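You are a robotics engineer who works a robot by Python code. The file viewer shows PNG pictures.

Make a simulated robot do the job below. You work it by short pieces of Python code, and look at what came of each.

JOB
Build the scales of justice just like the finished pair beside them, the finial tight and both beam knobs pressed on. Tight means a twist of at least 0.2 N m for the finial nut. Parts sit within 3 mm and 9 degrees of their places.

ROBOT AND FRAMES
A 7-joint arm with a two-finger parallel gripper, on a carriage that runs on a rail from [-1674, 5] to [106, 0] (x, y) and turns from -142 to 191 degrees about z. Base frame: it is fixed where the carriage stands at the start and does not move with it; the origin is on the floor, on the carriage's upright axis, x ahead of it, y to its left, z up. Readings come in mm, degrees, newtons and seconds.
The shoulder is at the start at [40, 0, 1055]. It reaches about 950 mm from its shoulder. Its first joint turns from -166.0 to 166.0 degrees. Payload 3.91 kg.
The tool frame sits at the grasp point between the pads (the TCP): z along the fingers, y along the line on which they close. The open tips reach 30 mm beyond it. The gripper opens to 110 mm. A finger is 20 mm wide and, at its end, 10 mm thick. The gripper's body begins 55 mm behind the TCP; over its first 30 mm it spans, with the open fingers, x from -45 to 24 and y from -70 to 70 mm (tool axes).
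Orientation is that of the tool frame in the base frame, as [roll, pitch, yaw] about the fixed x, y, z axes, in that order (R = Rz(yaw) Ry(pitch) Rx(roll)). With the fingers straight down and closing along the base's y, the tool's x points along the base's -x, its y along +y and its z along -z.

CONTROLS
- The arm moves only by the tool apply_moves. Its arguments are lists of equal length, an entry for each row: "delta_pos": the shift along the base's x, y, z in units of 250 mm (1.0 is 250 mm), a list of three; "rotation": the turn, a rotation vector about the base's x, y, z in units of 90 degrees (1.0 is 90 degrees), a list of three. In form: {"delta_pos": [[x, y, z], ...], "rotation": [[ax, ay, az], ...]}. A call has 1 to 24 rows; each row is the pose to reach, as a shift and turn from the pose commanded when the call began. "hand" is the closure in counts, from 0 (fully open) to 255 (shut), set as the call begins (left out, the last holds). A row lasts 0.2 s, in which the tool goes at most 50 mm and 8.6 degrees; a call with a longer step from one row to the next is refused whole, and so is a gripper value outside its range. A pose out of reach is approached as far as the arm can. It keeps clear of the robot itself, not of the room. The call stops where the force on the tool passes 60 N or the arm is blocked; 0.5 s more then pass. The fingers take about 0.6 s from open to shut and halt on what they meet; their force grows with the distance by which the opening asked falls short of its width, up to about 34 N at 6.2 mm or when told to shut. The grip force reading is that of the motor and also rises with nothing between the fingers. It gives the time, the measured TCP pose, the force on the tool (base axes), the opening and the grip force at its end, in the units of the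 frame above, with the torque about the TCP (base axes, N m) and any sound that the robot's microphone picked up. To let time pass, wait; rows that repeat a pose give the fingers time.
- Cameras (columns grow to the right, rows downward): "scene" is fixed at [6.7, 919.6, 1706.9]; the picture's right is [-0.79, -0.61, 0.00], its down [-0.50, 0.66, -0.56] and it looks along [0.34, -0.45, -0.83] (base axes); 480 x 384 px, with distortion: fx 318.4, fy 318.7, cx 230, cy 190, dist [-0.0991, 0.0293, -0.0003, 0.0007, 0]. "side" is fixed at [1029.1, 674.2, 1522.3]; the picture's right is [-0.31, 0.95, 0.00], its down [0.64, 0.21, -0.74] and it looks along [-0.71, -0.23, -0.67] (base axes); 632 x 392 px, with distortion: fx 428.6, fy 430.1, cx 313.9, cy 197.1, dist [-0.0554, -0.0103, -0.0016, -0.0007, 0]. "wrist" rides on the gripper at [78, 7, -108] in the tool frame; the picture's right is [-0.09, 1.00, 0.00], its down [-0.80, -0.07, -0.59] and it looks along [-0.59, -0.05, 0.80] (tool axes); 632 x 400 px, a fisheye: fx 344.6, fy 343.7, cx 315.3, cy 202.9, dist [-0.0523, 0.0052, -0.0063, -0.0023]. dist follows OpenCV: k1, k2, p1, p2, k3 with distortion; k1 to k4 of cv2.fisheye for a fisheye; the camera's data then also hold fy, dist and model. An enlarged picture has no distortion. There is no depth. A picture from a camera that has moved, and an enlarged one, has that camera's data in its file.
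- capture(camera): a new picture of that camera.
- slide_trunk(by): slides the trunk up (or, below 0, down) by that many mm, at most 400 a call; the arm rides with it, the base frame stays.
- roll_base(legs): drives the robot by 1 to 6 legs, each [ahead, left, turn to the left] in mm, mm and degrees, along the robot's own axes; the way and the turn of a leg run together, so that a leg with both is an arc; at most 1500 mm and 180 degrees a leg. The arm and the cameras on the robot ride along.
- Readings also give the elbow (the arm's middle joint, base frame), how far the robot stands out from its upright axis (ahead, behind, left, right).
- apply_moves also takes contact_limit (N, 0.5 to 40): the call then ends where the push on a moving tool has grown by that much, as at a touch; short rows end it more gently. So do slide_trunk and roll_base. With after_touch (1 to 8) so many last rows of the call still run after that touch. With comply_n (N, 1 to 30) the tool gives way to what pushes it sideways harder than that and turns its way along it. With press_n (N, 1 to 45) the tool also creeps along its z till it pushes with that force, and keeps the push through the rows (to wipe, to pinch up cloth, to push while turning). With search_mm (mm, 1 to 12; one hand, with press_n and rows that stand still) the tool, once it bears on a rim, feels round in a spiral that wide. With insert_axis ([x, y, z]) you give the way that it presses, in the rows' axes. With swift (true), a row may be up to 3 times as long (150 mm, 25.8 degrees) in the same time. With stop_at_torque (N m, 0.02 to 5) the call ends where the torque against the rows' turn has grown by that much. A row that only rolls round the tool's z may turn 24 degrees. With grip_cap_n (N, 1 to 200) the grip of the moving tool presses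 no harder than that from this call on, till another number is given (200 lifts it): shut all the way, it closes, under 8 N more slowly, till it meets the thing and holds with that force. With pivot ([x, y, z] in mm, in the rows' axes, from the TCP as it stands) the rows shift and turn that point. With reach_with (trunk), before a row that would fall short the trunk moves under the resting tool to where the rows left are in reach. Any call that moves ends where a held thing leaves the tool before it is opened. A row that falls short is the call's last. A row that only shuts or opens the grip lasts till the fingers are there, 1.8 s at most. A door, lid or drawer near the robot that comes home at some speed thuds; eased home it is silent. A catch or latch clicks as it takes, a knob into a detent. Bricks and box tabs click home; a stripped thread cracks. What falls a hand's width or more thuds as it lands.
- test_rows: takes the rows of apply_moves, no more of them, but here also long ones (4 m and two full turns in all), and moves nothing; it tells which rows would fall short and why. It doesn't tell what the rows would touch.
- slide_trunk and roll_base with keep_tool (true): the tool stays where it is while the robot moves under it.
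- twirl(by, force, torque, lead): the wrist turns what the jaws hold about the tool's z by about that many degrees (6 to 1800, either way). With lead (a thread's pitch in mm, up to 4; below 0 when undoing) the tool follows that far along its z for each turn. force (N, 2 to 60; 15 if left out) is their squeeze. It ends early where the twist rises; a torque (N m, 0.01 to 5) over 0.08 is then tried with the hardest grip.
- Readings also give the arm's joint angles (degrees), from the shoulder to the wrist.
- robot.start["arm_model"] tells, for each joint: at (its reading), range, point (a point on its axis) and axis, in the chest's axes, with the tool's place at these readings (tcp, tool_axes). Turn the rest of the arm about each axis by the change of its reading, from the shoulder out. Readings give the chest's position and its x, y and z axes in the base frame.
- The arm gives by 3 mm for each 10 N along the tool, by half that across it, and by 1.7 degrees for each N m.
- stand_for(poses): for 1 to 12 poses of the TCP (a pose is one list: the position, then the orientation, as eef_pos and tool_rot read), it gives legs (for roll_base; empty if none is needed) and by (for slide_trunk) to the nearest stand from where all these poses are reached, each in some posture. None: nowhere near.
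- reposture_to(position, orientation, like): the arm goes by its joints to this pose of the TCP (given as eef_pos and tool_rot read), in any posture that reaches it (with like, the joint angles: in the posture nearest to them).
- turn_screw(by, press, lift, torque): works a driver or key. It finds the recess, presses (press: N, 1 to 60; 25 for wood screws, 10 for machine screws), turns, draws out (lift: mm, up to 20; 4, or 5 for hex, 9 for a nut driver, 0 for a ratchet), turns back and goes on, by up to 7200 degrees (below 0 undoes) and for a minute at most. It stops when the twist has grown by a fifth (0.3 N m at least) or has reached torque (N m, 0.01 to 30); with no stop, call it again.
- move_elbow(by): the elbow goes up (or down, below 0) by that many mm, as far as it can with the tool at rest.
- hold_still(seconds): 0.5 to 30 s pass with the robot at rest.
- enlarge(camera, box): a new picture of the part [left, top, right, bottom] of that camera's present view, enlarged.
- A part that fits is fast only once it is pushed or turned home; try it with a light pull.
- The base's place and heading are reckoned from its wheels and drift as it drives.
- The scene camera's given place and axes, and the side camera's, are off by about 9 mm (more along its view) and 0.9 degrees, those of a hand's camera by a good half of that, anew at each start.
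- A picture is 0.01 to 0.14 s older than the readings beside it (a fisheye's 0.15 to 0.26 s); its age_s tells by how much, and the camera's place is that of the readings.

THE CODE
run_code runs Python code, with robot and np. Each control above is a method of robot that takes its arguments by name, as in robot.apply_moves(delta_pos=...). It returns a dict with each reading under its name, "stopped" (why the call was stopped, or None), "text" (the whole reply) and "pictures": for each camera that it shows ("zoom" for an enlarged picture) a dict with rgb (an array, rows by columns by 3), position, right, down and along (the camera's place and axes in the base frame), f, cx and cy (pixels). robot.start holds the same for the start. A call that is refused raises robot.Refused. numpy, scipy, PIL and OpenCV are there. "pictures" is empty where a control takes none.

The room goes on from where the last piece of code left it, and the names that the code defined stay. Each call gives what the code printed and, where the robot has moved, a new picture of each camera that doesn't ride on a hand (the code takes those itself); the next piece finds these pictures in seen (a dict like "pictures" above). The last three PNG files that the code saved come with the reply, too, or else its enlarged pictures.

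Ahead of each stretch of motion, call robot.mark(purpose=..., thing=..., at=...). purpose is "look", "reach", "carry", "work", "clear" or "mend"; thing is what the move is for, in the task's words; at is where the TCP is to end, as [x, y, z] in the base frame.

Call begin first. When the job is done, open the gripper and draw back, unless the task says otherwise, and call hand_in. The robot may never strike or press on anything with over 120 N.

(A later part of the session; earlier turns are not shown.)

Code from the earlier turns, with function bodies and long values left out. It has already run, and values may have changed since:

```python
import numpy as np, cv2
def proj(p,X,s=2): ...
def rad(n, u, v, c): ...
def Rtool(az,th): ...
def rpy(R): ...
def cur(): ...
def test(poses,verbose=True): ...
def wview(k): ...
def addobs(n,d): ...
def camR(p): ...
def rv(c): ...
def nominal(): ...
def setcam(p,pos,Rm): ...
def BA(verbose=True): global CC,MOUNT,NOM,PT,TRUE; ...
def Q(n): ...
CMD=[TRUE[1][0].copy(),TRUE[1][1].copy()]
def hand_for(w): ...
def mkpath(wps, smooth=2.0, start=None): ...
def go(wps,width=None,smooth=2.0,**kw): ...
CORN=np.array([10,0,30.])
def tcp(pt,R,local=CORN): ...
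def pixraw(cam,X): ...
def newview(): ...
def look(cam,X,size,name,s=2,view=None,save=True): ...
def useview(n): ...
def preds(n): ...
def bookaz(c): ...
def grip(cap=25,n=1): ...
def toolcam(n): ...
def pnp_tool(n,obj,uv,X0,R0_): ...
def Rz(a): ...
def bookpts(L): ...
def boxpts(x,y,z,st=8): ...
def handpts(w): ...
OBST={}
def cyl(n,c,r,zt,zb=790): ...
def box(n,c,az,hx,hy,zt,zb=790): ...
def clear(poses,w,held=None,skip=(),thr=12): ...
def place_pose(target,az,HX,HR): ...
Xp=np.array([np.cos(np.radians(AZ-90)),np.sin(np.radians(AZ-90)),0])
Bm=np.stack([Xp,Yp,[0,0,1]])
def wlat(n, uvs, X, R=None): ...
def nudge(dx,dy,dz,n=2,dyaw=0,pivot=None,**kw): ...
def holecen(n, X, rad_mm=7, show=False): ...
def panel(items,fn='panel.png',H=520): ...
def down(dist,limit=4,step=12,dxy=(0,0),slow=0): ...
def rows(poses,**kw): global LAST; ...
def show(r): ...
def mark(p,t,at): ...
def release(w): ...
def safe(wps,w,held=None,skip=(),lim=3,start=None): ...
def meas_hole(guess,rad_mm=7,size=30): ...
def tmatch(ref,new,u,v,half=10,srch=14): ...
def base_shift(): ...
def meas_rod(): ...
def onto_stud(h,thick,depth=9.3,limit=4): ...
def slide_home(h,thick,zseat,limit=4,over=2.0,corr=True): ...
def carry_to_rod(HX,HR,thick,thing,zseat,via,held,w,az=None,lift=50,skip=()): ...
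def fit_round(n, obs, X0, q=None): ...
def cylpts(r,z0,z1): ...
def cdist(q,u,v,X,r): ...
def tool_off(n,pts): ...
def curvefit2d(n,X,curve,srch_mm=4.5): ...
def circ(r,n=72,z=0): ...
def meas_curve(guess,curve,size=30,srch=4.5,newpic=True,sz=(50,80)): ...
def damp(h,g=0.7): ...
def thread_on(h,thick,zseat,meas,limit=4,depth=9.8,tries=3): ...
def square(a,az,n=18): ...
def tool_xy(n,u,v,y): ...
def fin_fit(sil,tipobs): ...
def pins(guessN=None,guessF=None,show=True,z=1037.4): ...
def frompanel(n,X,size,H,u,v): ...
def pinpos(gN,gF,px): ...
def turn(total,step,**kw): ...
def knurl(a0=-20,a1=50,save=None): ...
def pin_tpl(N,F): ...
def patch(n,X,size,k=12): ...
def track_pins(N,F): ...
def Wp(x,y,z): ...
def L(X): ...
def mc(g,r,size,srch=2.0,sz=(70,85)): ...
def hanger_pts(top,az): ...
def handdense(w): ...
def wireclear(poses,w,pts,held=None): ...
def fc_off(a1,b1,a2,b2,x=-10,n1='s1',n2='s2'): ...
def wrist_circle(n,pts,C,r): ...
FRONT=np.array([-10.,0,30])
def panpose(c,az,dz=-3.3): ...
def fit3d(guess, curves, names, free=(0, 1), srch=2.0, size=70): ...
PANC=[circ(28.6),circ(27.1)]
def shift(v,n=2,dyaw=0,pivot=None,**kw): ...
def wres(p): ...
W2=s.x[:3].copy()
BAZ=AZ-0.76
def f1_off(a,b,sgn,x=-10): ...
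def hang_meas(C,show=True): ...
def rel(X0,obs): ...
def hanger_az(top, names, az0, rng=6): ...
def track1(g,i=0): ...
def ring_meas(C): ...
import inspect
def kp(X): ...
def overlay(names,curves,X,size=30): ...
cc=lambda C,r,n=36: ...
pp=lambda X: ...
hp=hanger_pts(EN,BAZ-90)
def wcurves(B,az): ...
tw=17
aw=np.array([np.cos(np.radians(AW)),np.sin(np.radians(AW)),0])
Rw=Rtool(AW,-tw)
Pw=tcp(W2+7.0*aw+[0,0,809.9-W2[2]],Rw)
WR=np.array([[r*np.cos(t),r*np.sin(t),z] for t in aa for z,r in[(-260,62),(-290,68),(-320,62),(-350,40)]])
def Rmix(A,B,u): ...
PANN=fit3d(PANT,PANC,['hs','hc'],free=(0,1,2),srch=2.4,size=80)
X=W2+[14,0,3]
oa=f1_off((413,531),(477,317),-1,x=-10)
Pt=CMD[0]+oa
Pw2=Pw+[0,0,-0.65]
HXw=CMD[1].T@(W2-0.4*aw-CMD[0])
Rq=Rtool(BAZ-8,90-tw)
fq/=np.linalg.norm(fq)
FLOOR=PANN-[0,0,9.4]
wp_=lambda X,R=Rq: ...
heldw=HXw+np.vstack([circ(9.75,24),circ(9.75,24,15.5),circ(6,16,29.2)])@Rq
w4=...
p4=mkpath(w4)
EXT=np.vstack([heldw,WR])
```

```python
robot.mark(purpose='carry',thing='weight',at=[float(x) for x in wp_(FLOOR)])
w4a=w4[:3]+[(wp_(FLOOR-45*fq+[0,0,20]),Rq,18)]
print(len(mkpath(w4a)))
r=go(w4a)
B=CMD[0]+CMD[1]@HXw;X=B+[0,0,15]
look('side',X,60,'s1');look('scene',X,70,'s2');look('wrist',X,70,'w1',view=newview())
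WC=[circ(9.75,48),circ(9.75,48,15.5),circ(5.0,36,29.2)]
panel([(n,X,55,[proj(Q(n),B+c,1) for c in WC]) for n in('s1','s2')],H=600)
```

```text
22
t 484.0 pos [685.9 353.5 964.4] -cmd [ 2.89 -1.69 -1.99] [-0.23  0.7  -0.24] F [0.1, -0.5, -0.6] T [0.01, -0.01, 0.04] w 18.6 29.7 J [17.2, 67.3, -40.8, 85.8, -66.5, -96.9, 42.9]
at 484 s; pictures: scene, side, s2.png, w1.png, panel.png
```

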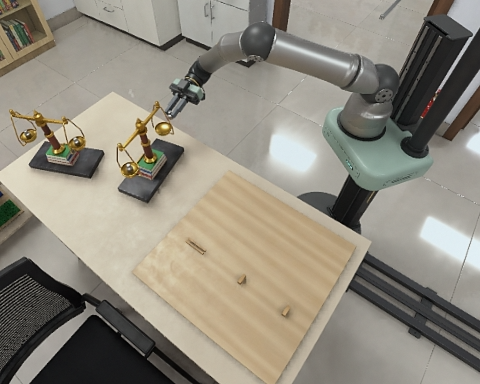

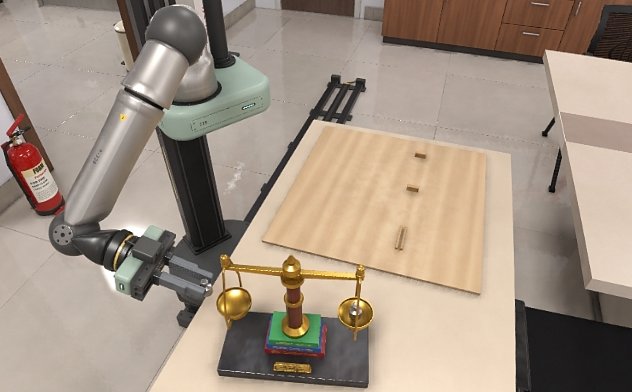

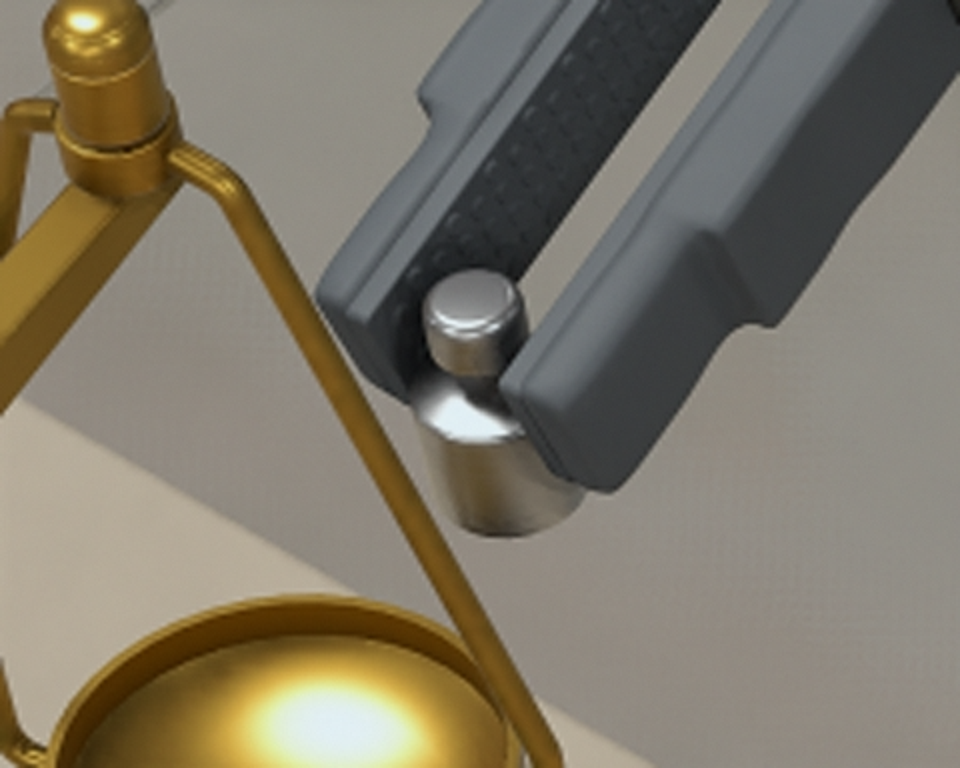

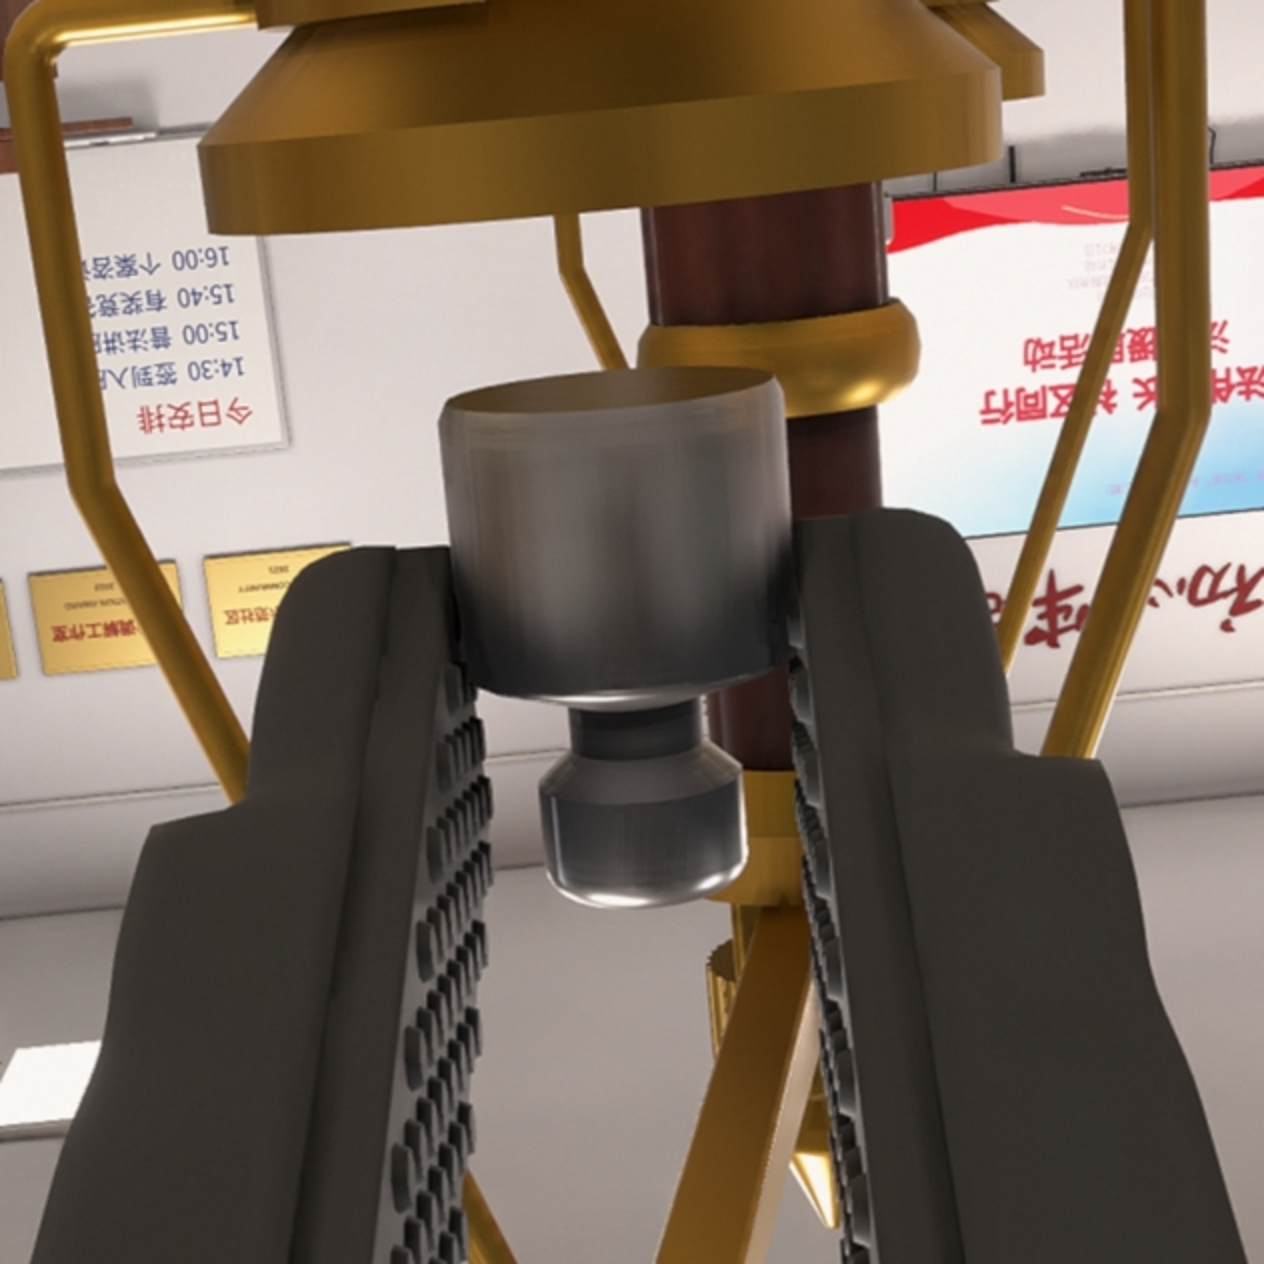

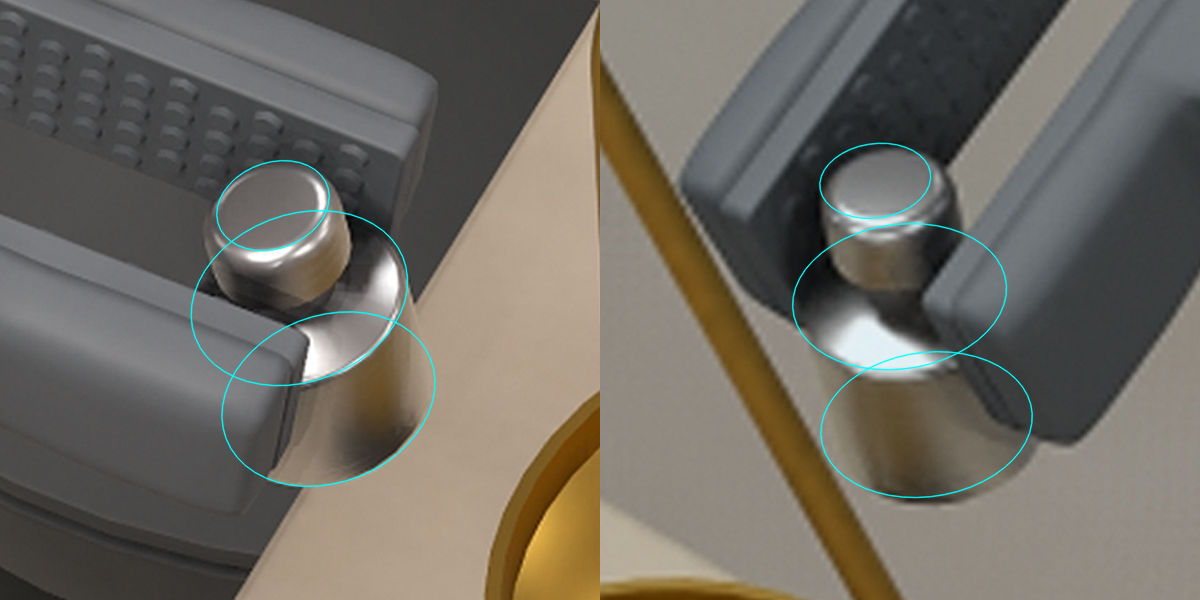

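```python
WT=[circ(4.5,36,29.2),circ(9.75,48)]
g=fit3d(B,WT,['s1','s2'],free=(0,1,2),srch=2.0,size=50);print('weight-cmd',Bm@(g-B))
assert np.linalg.norm(g-B)<2
CMD[0]=CMD[0]+(g-B)
r=go([(wp_(FLOOR-12*fq+[0,0,17]),Rq,14),(wp_(FLOOR-2*fq+[0,0,10]),Rq,8),(wp_(FLOOR+[0,0,4]),Rq,5)],smooth=1.0)
B=CMD[0]+CMD[1]@HXw;X=B+[0,0,15]
look('side',X,80,'s1');look('scene',X,90,'s2');look('wrist',X,90,'w1',view=newview())
g=fit3d(B,WT,['s1','s2'],free=(0,1,2),srch=2.0,size=50);print('weight-cmd',Bm@(g-B),'weight-floor',Bm@(g-FLOOR))
panel([(n,X,75,[proj(Q(n),g+c,1) for c in WT]+[proj(Q(n),PANN+PANC[0],1)]) for n in('s1','s2')],H=600)
```

```text
weight-cmd [-0.6  -0.99 -1.13]
t 485.6 pos [682.8 398.8 949.9] -cmd [ 2.88 -1.29 -0.49] [-0.23  0.7  -0.24] F [0.3, 0.3, 0.0] T [-0.03, 0.0, 0.0] w 18.6 30.0 J [14.8, 68.8, -38.4, 82.9, -64.0, -92.4, 44.2] 
weight-cmd [ 0.01 -0.64  0.5 ] weight-floor [ 0.01 -0.64  4.5 ]
at 486 s; pictures: scene, side, s2.png, w1.png, panel.png
```

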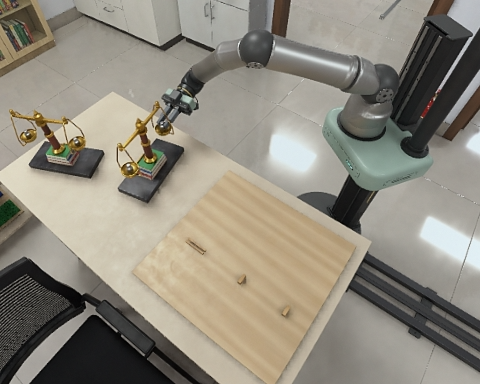

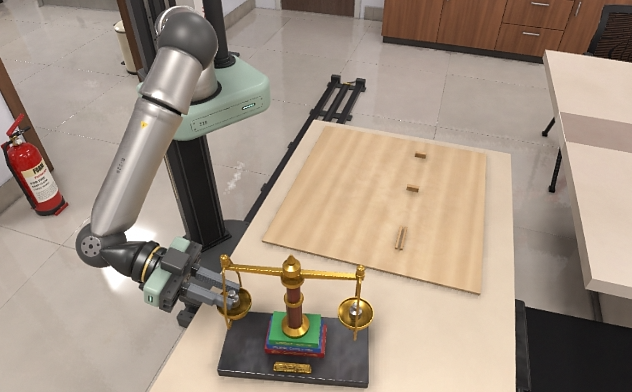

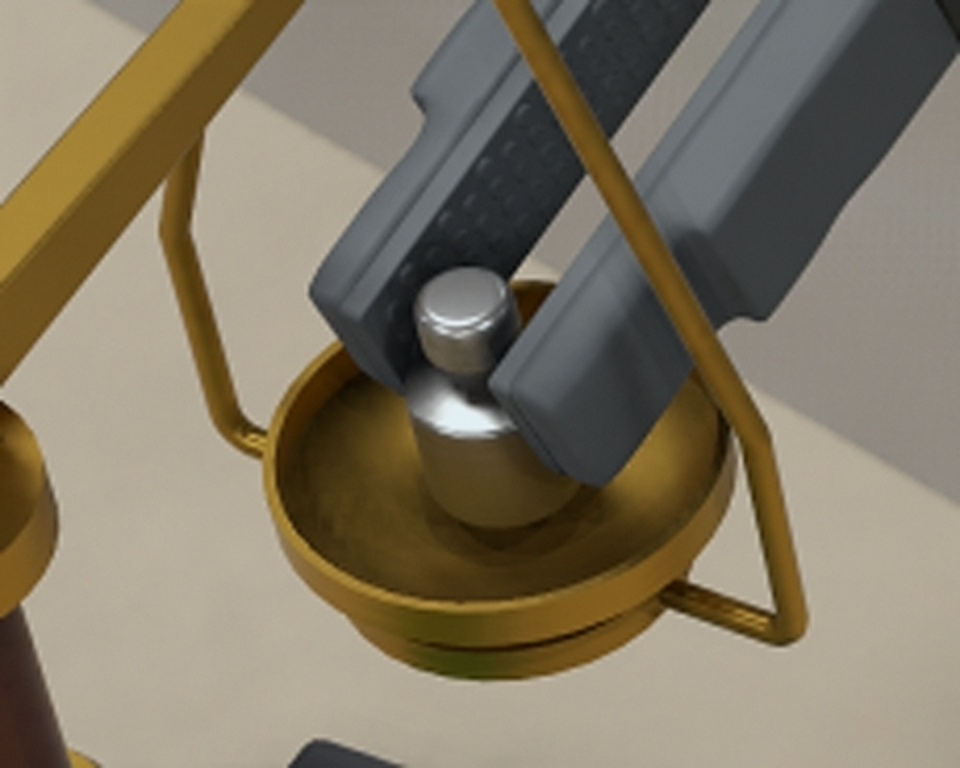

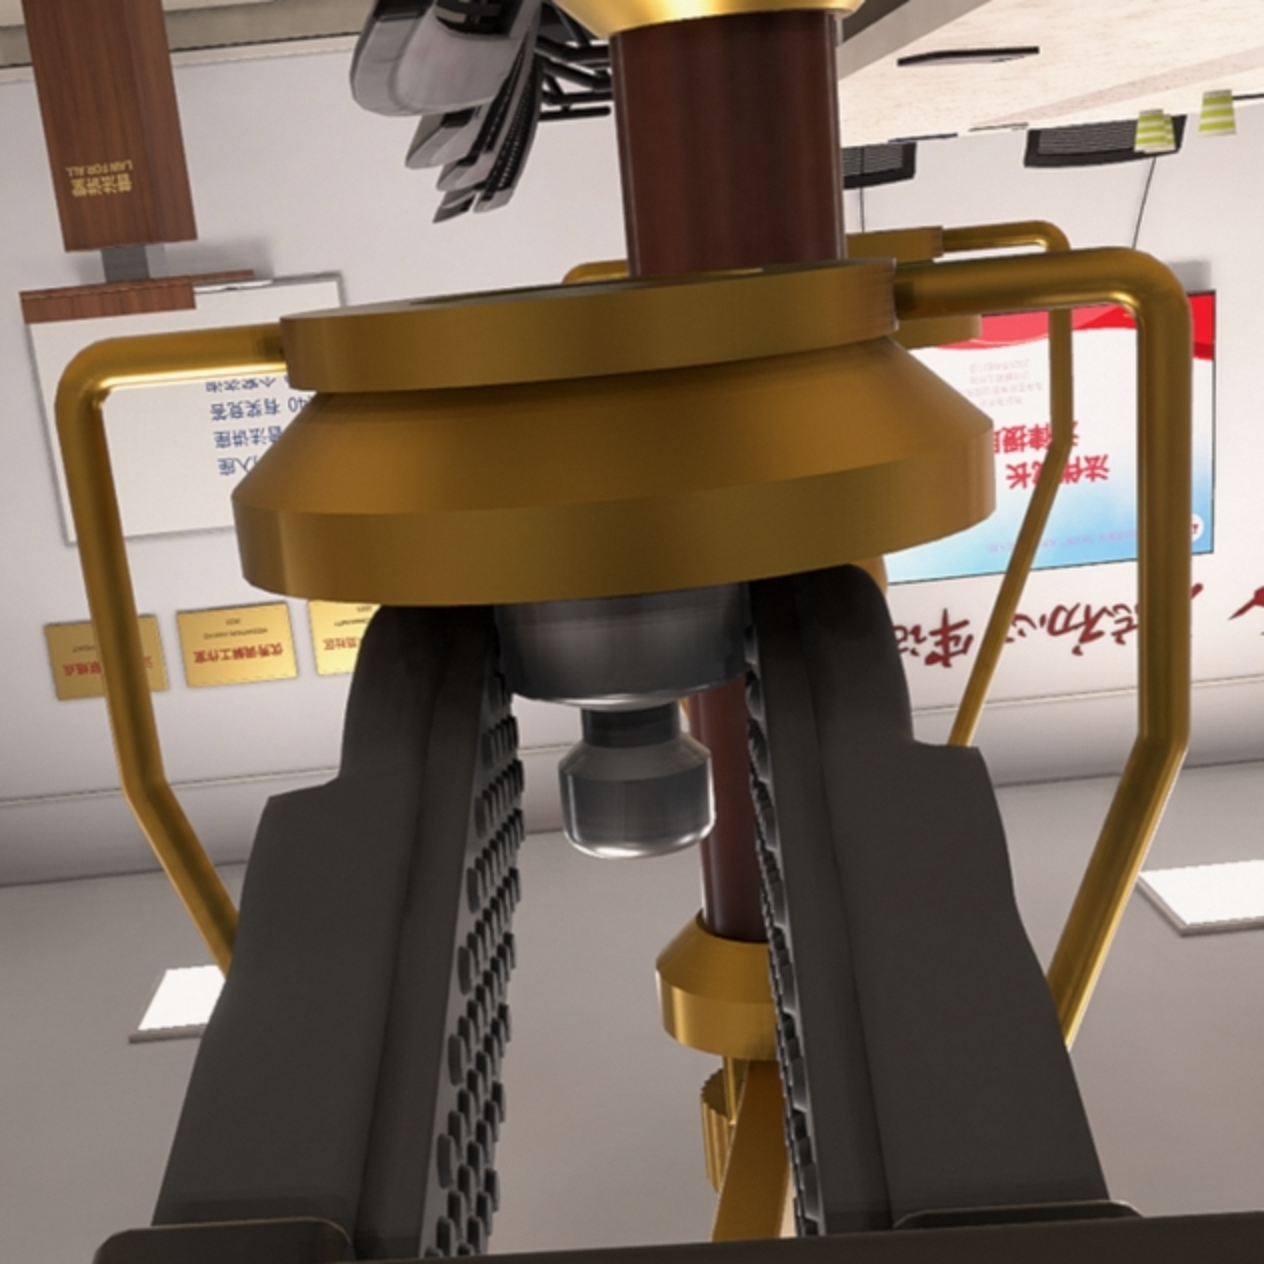

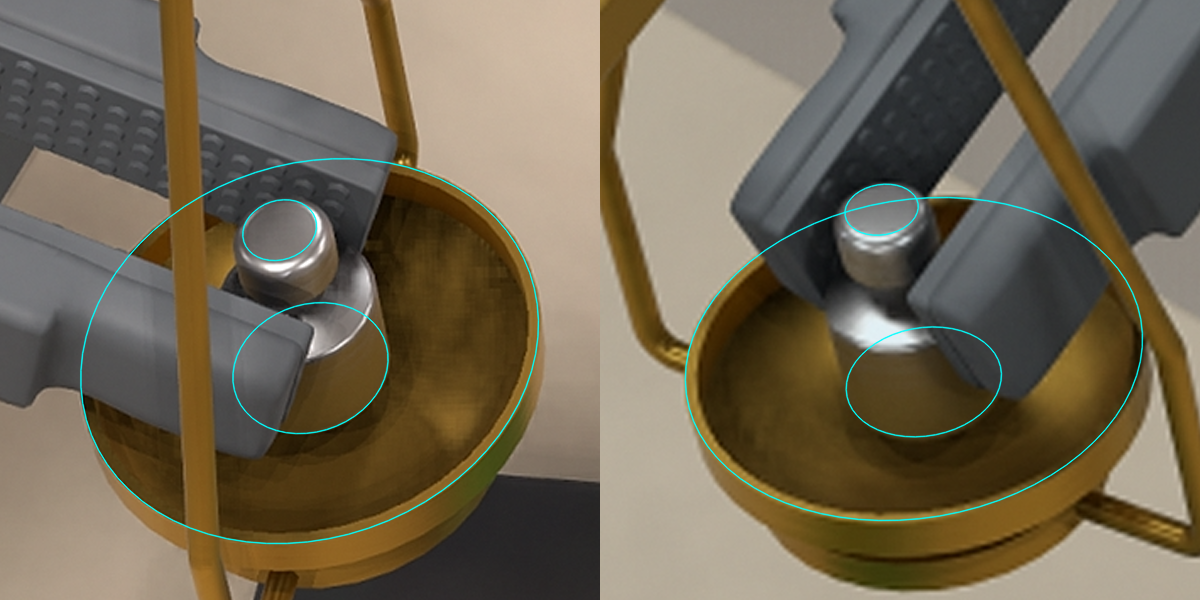

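```python
CMD[0]=CMD[0]+(g-B)
Tg=FLOOR+0.3*Xp
r=rows([(wp_(Tg+[0,0,z]),Rq) for z in(3.2,2.0,1.0,0.3,-0.3)],contact_limit=2.0)
B=CMD[0]+CMD[1]@HXw;X=B+[0,0,15]
look('side',X,80,'s1');look('scene',X,90,'s2');look('wrist',X,90,'w1',view=newview())
g=fit3d(B,WT,['s1','s2'],free=(0,1,2),srch=2.0,size=50);print('weight-cmd',Bm@(g-B),'weight-floor',Bm@(g-FLOOR))
panel([(n,X,75,[proj(Q(n),g+c,1) for c in WT]+[proj(Q(n),PANN+PANC[0],1)]) for n in('s1','s2')],H=600)
```

```text
t 486.9 pos [681.9 400.8 943.8] -cmd [ 1.68  0.65 -2.29] [-0.13  0.67 -0.34] F [0.5, 0.0, -0.2] T [0.01, -0.02, 0.02] w 18.6 30.0 J [14.9, 69.3, -38.1, 82.6, -63.8, -92.2, 43.9] 
weight-cmd [-0.14  0.57 -0.24] weight-floor [ 0.16  0.57 -0.54]
at 487 s; pictures: scene, side, s2.png, w1.png, panel.png
```

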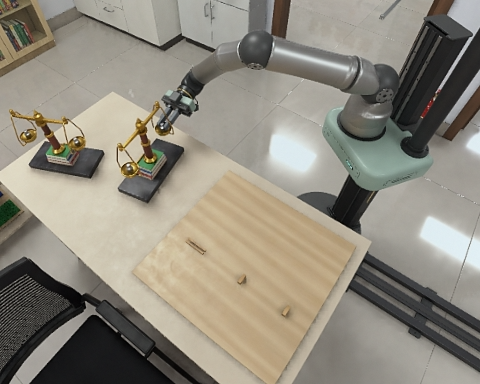

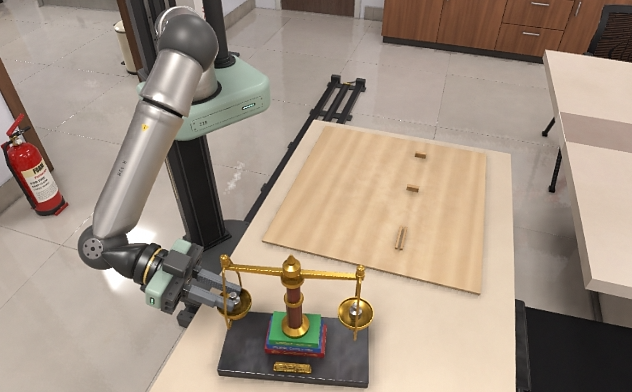

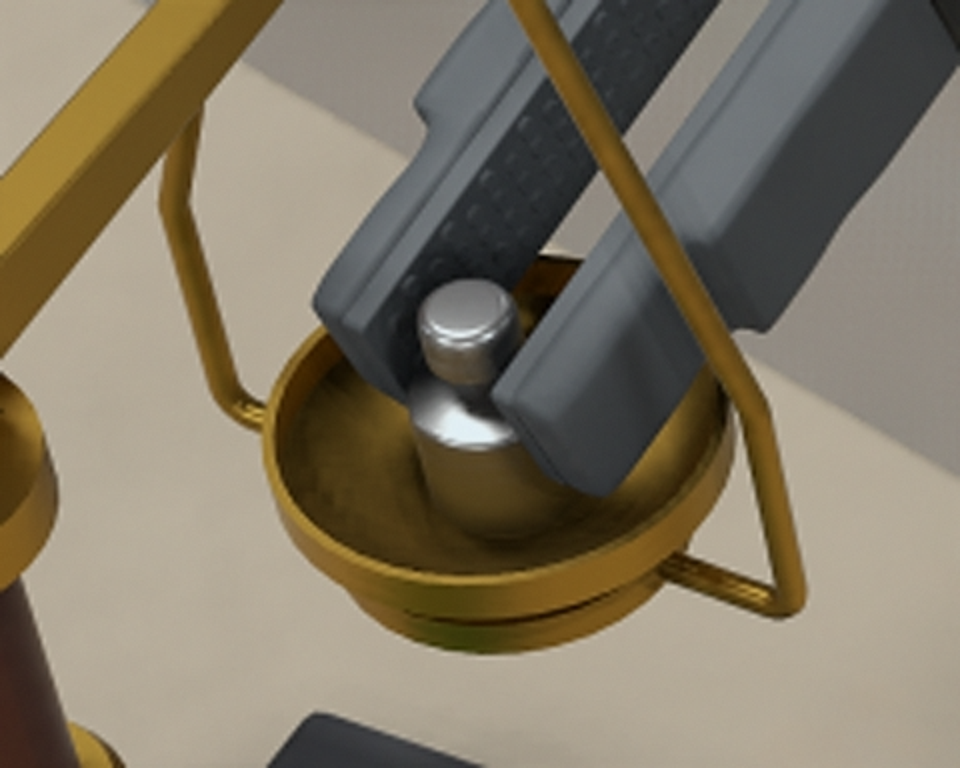

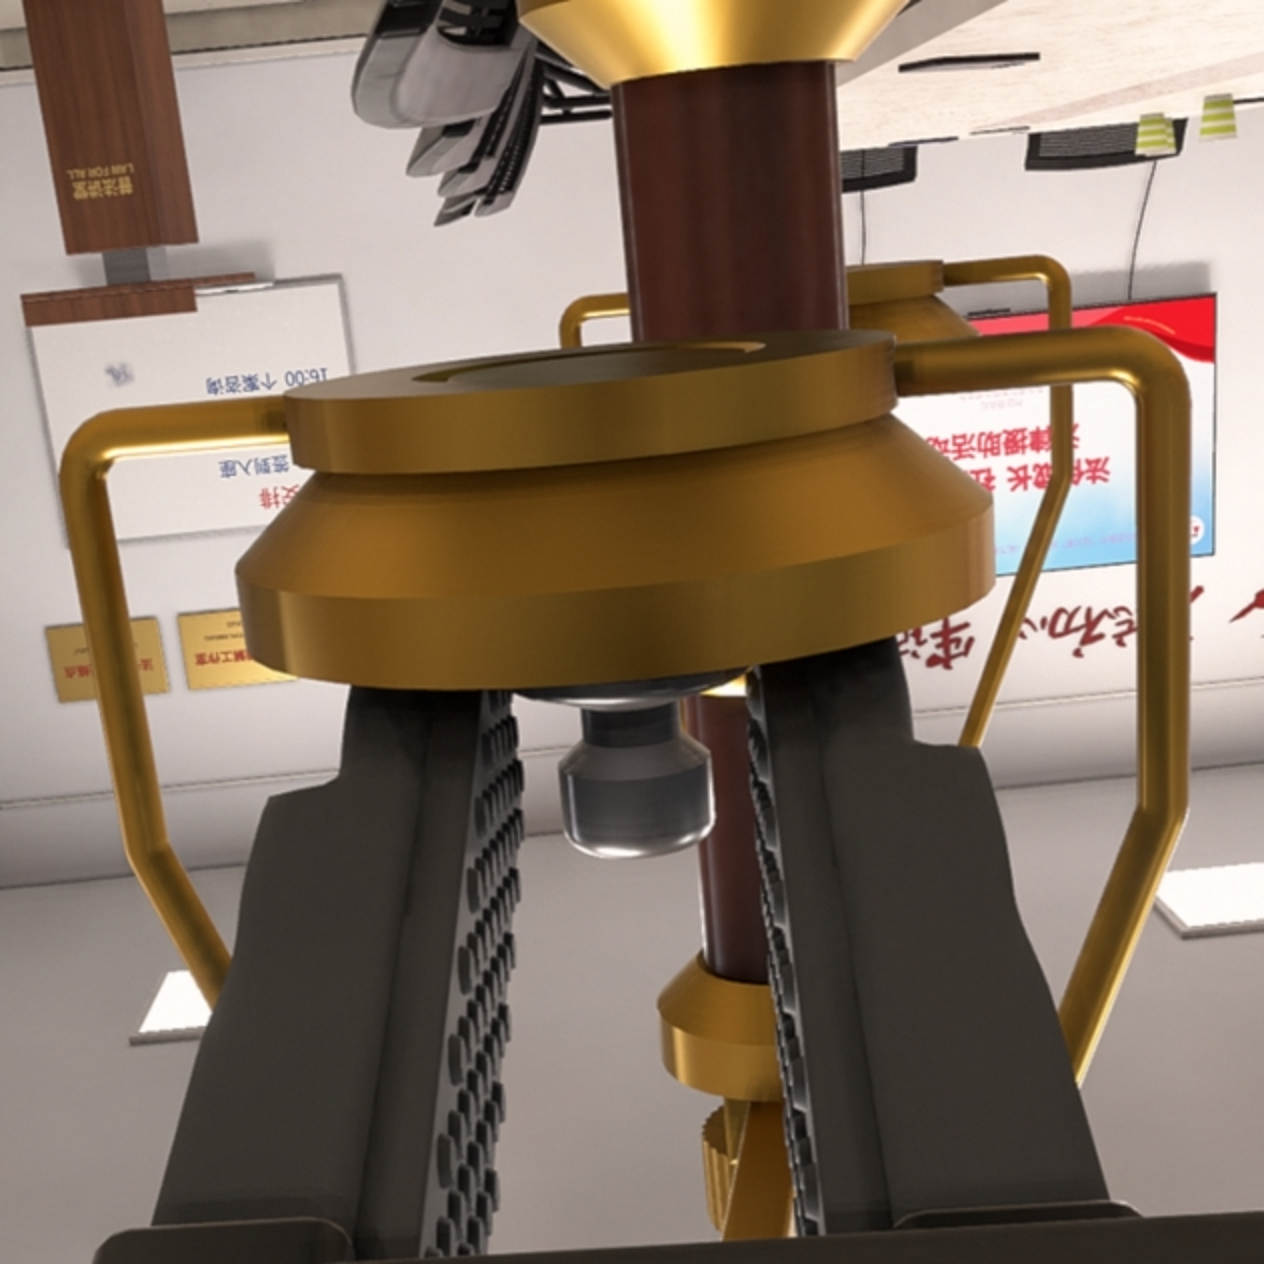

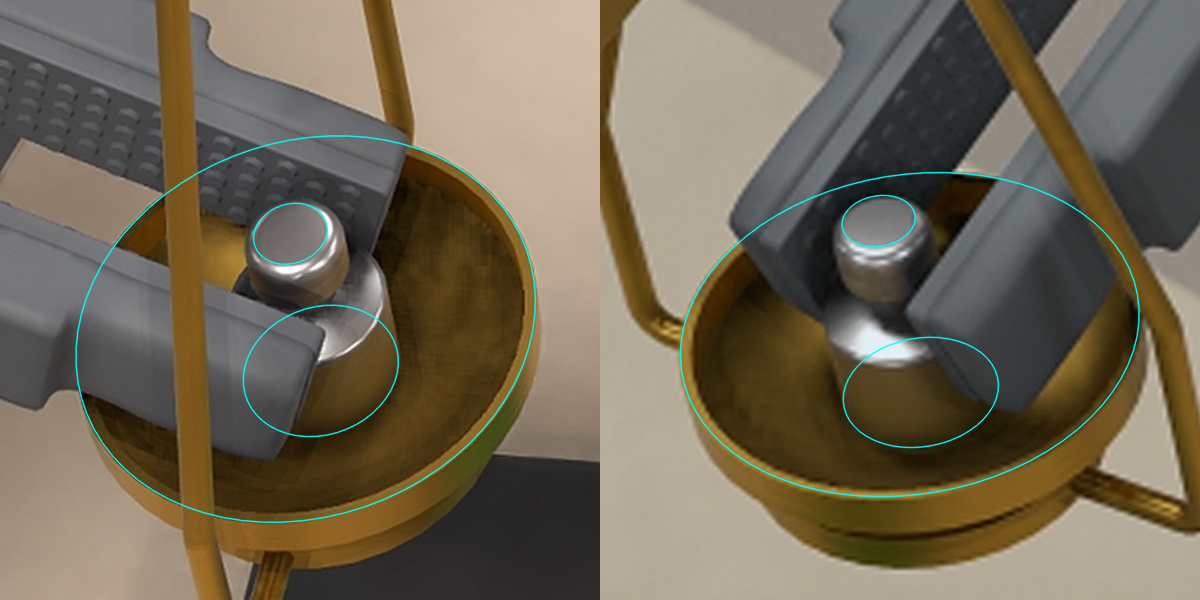

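```python
WN=g.copy()
PANF=Wp(0.85,98.9,929.4)
look('side',PANF,85,'hs',save=False);look('scene',PANF,95,'hc',save=False)
PANF=fit3d(PANF,PANC,['hs','hc'],free=(0,1,2),srch=2.0,size=80)
WF=fit3d(PANF-[0,0,9.4],WT,['hs','hc'],free=(0,1,2),srch=2.4,size=50)
print('far pan',L(PANF),'far weight - pan',Bm@(WF-PANF),'near weight - pan',Bm@(WN-PANN))
```

```text
far pan [  0.84  98.92 929.61] far weight - pan [ -0.3   -0.11 -10.47] near weight - pan [ 0.16  0.57 -9.94]
at 487 s; pictures: panel.png
```

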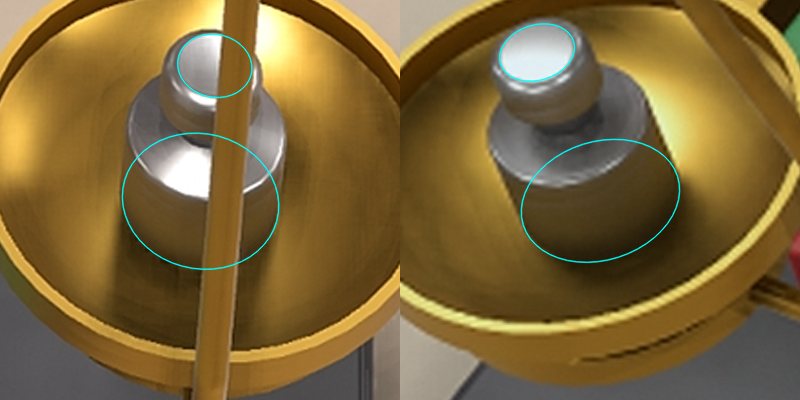

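```python
Pa=CMD[0].copy()
robot.mark(purpose='clear',thing='weight',at=[float(x) for x in Pa-75*fq+[0,0,25]])
r=release(25)
look('side',X,80,'s1');look('scene',X,90,'s2')
g=fit3d(WN,WT,['s1','s2'],free=(0,1,2),srch=2.0,size=50);print('weight-pan',Bm@(g-PANN))
w5=[(Pa-10*fq+[0,0,5],Rq,7),(Pa-40*fq+[0,0,14],Rq,18),(Pa-75*fq+[0,0,25],Rq,25)]
p5=mkpath(w5);wireclear(p5,25,hp);wireclear(p5,25,PANN+circ(27.8,120,-1.5));
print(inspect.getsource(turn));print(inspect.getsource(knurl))
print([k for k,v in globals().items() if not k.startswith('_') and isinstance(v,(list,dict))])
```

```text
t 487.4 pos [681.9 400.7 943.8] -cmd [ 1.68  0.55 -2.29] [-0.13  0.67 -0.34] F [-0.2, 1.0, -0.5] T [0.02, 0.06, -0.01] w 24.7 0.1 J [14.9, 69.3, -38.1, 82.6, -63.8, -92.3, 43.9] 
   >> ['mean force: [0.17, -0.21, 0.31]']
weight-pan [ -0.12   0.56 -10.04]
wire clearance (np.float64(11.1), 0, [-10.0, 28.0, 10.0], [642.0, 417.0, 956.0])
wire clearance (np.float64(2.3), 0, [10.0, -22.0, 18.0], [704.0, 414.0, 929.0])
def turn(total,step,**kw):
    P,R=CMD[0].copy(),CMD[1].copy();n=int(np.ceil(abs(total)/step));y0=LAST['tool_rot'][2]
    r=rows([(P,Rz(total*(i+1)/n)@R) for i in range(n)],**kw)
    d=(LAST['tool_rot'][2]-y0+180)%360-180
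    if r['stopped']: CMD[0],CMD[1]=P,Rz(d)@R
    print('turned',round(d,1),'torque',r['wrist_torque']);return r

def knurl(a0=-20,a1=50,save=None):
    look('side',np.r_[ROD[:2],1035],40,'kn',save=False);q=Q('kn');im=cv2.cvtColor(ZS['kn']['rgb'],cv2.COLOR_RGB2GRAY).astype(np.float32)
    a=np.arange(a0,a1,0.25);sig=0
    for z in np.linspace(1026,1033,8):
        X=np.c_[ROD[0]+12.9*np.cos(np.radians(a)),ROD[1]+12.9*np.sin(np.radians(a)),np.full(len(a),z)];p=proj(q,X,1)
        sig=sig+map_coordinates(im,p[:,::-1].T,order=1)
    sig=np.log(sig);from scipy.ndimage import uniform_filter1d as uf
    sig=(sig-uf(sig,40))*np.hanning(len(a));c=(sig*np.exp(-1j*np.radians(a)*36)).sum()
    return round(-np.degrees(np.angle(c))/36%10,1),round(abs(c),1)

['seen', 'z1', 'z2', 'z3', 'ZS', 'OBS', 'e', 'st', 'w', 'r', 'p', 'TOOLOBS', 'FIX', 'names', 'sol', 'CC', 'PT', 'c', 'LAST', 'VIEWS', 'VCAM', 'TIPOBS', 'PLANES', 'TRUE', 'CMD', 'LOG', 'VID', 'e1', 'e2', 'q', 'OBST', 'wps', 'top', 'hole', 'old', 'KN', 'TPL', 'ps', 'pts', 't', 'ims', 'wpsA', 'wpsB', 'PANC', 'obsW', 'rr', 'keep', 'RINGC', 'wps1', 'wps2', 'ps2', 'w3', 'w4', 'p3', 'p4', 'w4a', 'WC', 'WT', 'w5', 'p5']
at 487 s; pictures: scene, side, s1.png, s2.png, panel.png
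```

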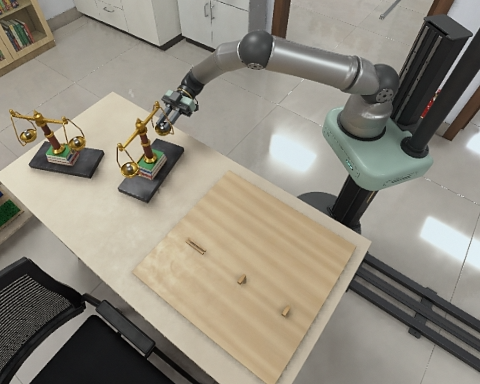

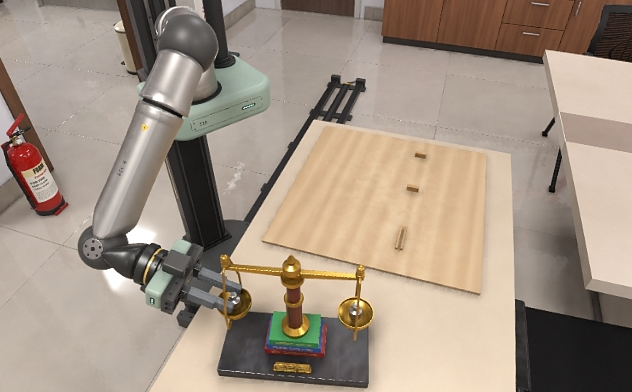

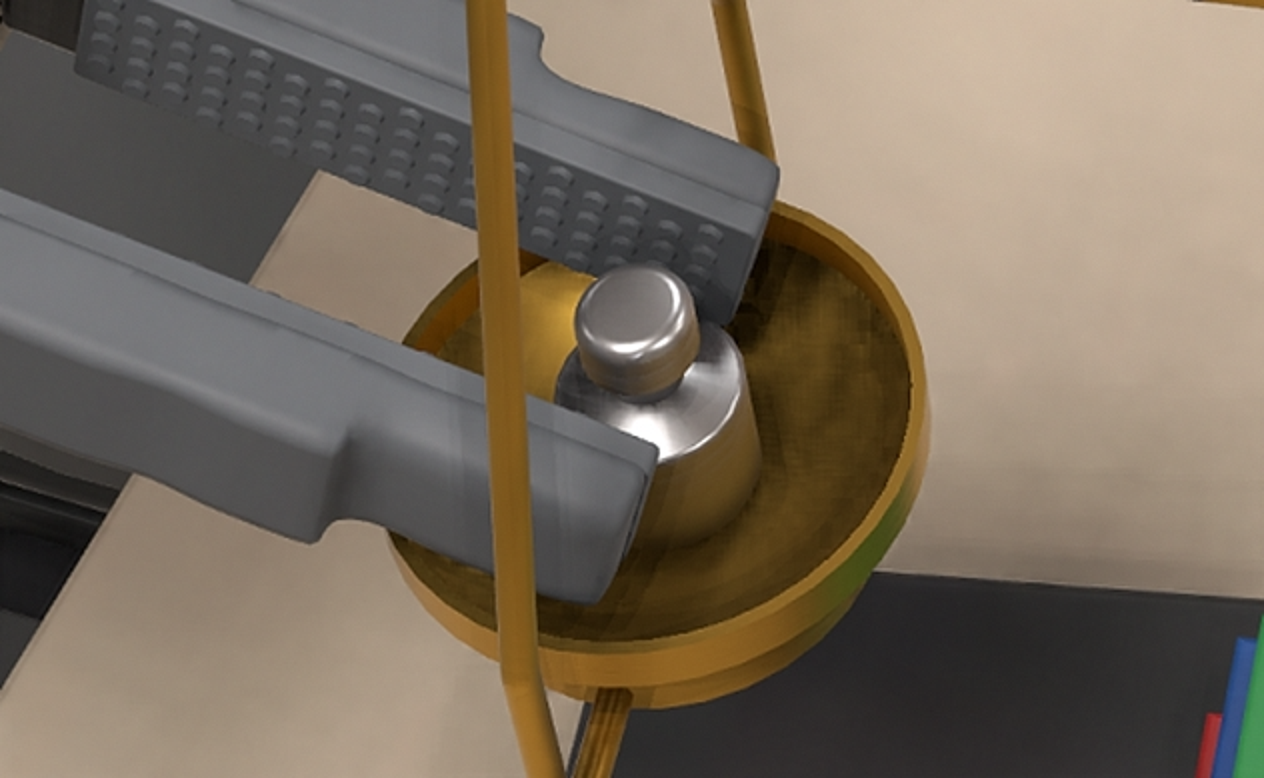

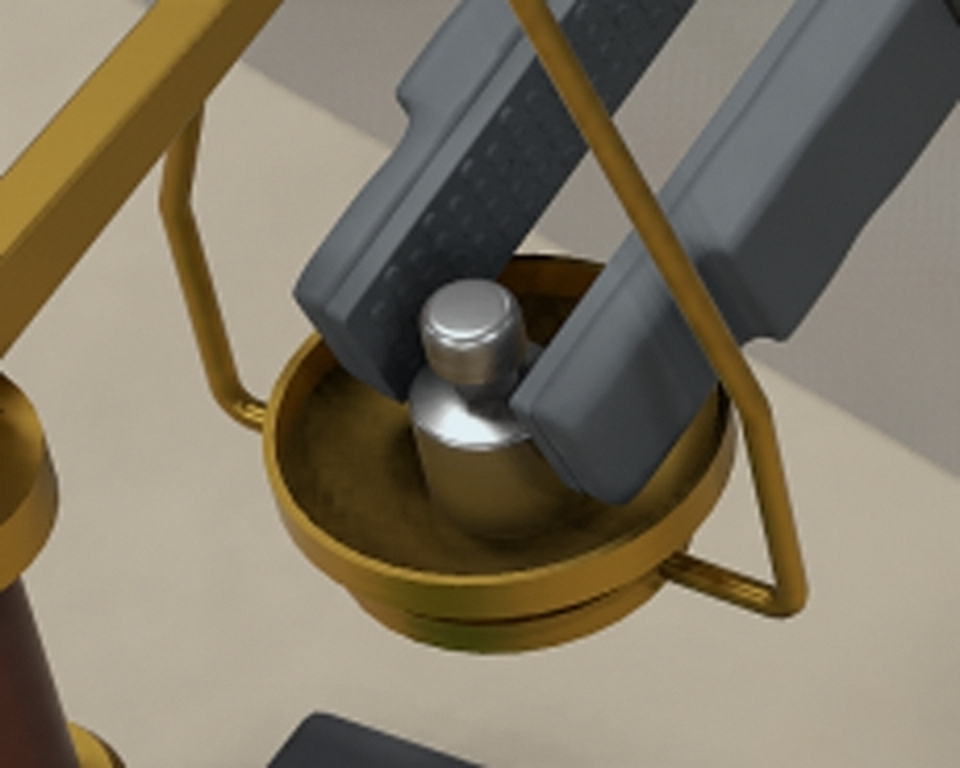

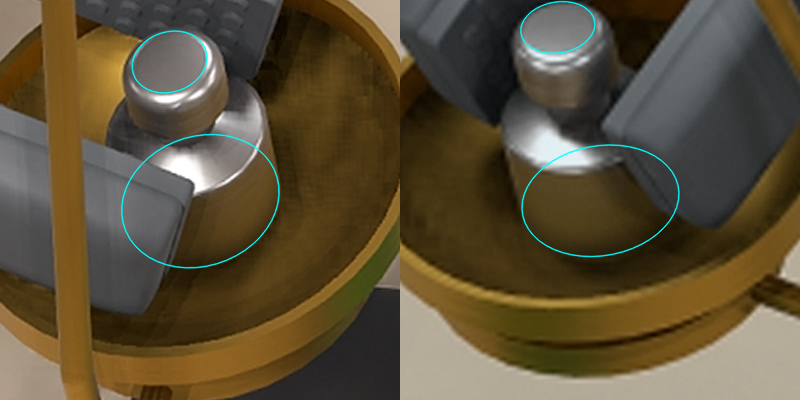

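```python
w5=[(Pa-7*fq+[0,0,6],Rq,7),(Pa-40*fq+[0,0,15],Rq,18),(Pa-85*fq+[0,0,28],Rq,25)]
p5=mkpath(w5);wireclear(p5,25,hp);wireclear(p5,25,PANN+circ(27.8,120,-1.5));
r=go(w5)
C=Wp(0,0,930)
look('side',C,290,'f1');look('scene',C,330,'f2');look('scene',np.array([961,691.7,930.]),330,'f3')
```

```text
wire clearance (np.float64(10.7), 0, [-10.0, 28.0, 10.0], [642.0, 417.0, 956.0])
wire clearance (np.float64(2.5), 0, [10.0, -22.0, 18.0], [704.0, 414.0, 929.0])
t 489.5 pos [688.5 316.5 973.1] -cmd [ 2.45  1.15 -0.99] [-0.13  0.67 -0.34] F [0.5, 0.5, -0.4] T [-0.01, -0.02, -0.01] w 24.7 0.1 J [19.9, 66.4, -42.1, 87.2, -68.9, -100.2, 41.6]
at 489 s; pictures: scene, side, f1.png, f2.png, f3.png
```

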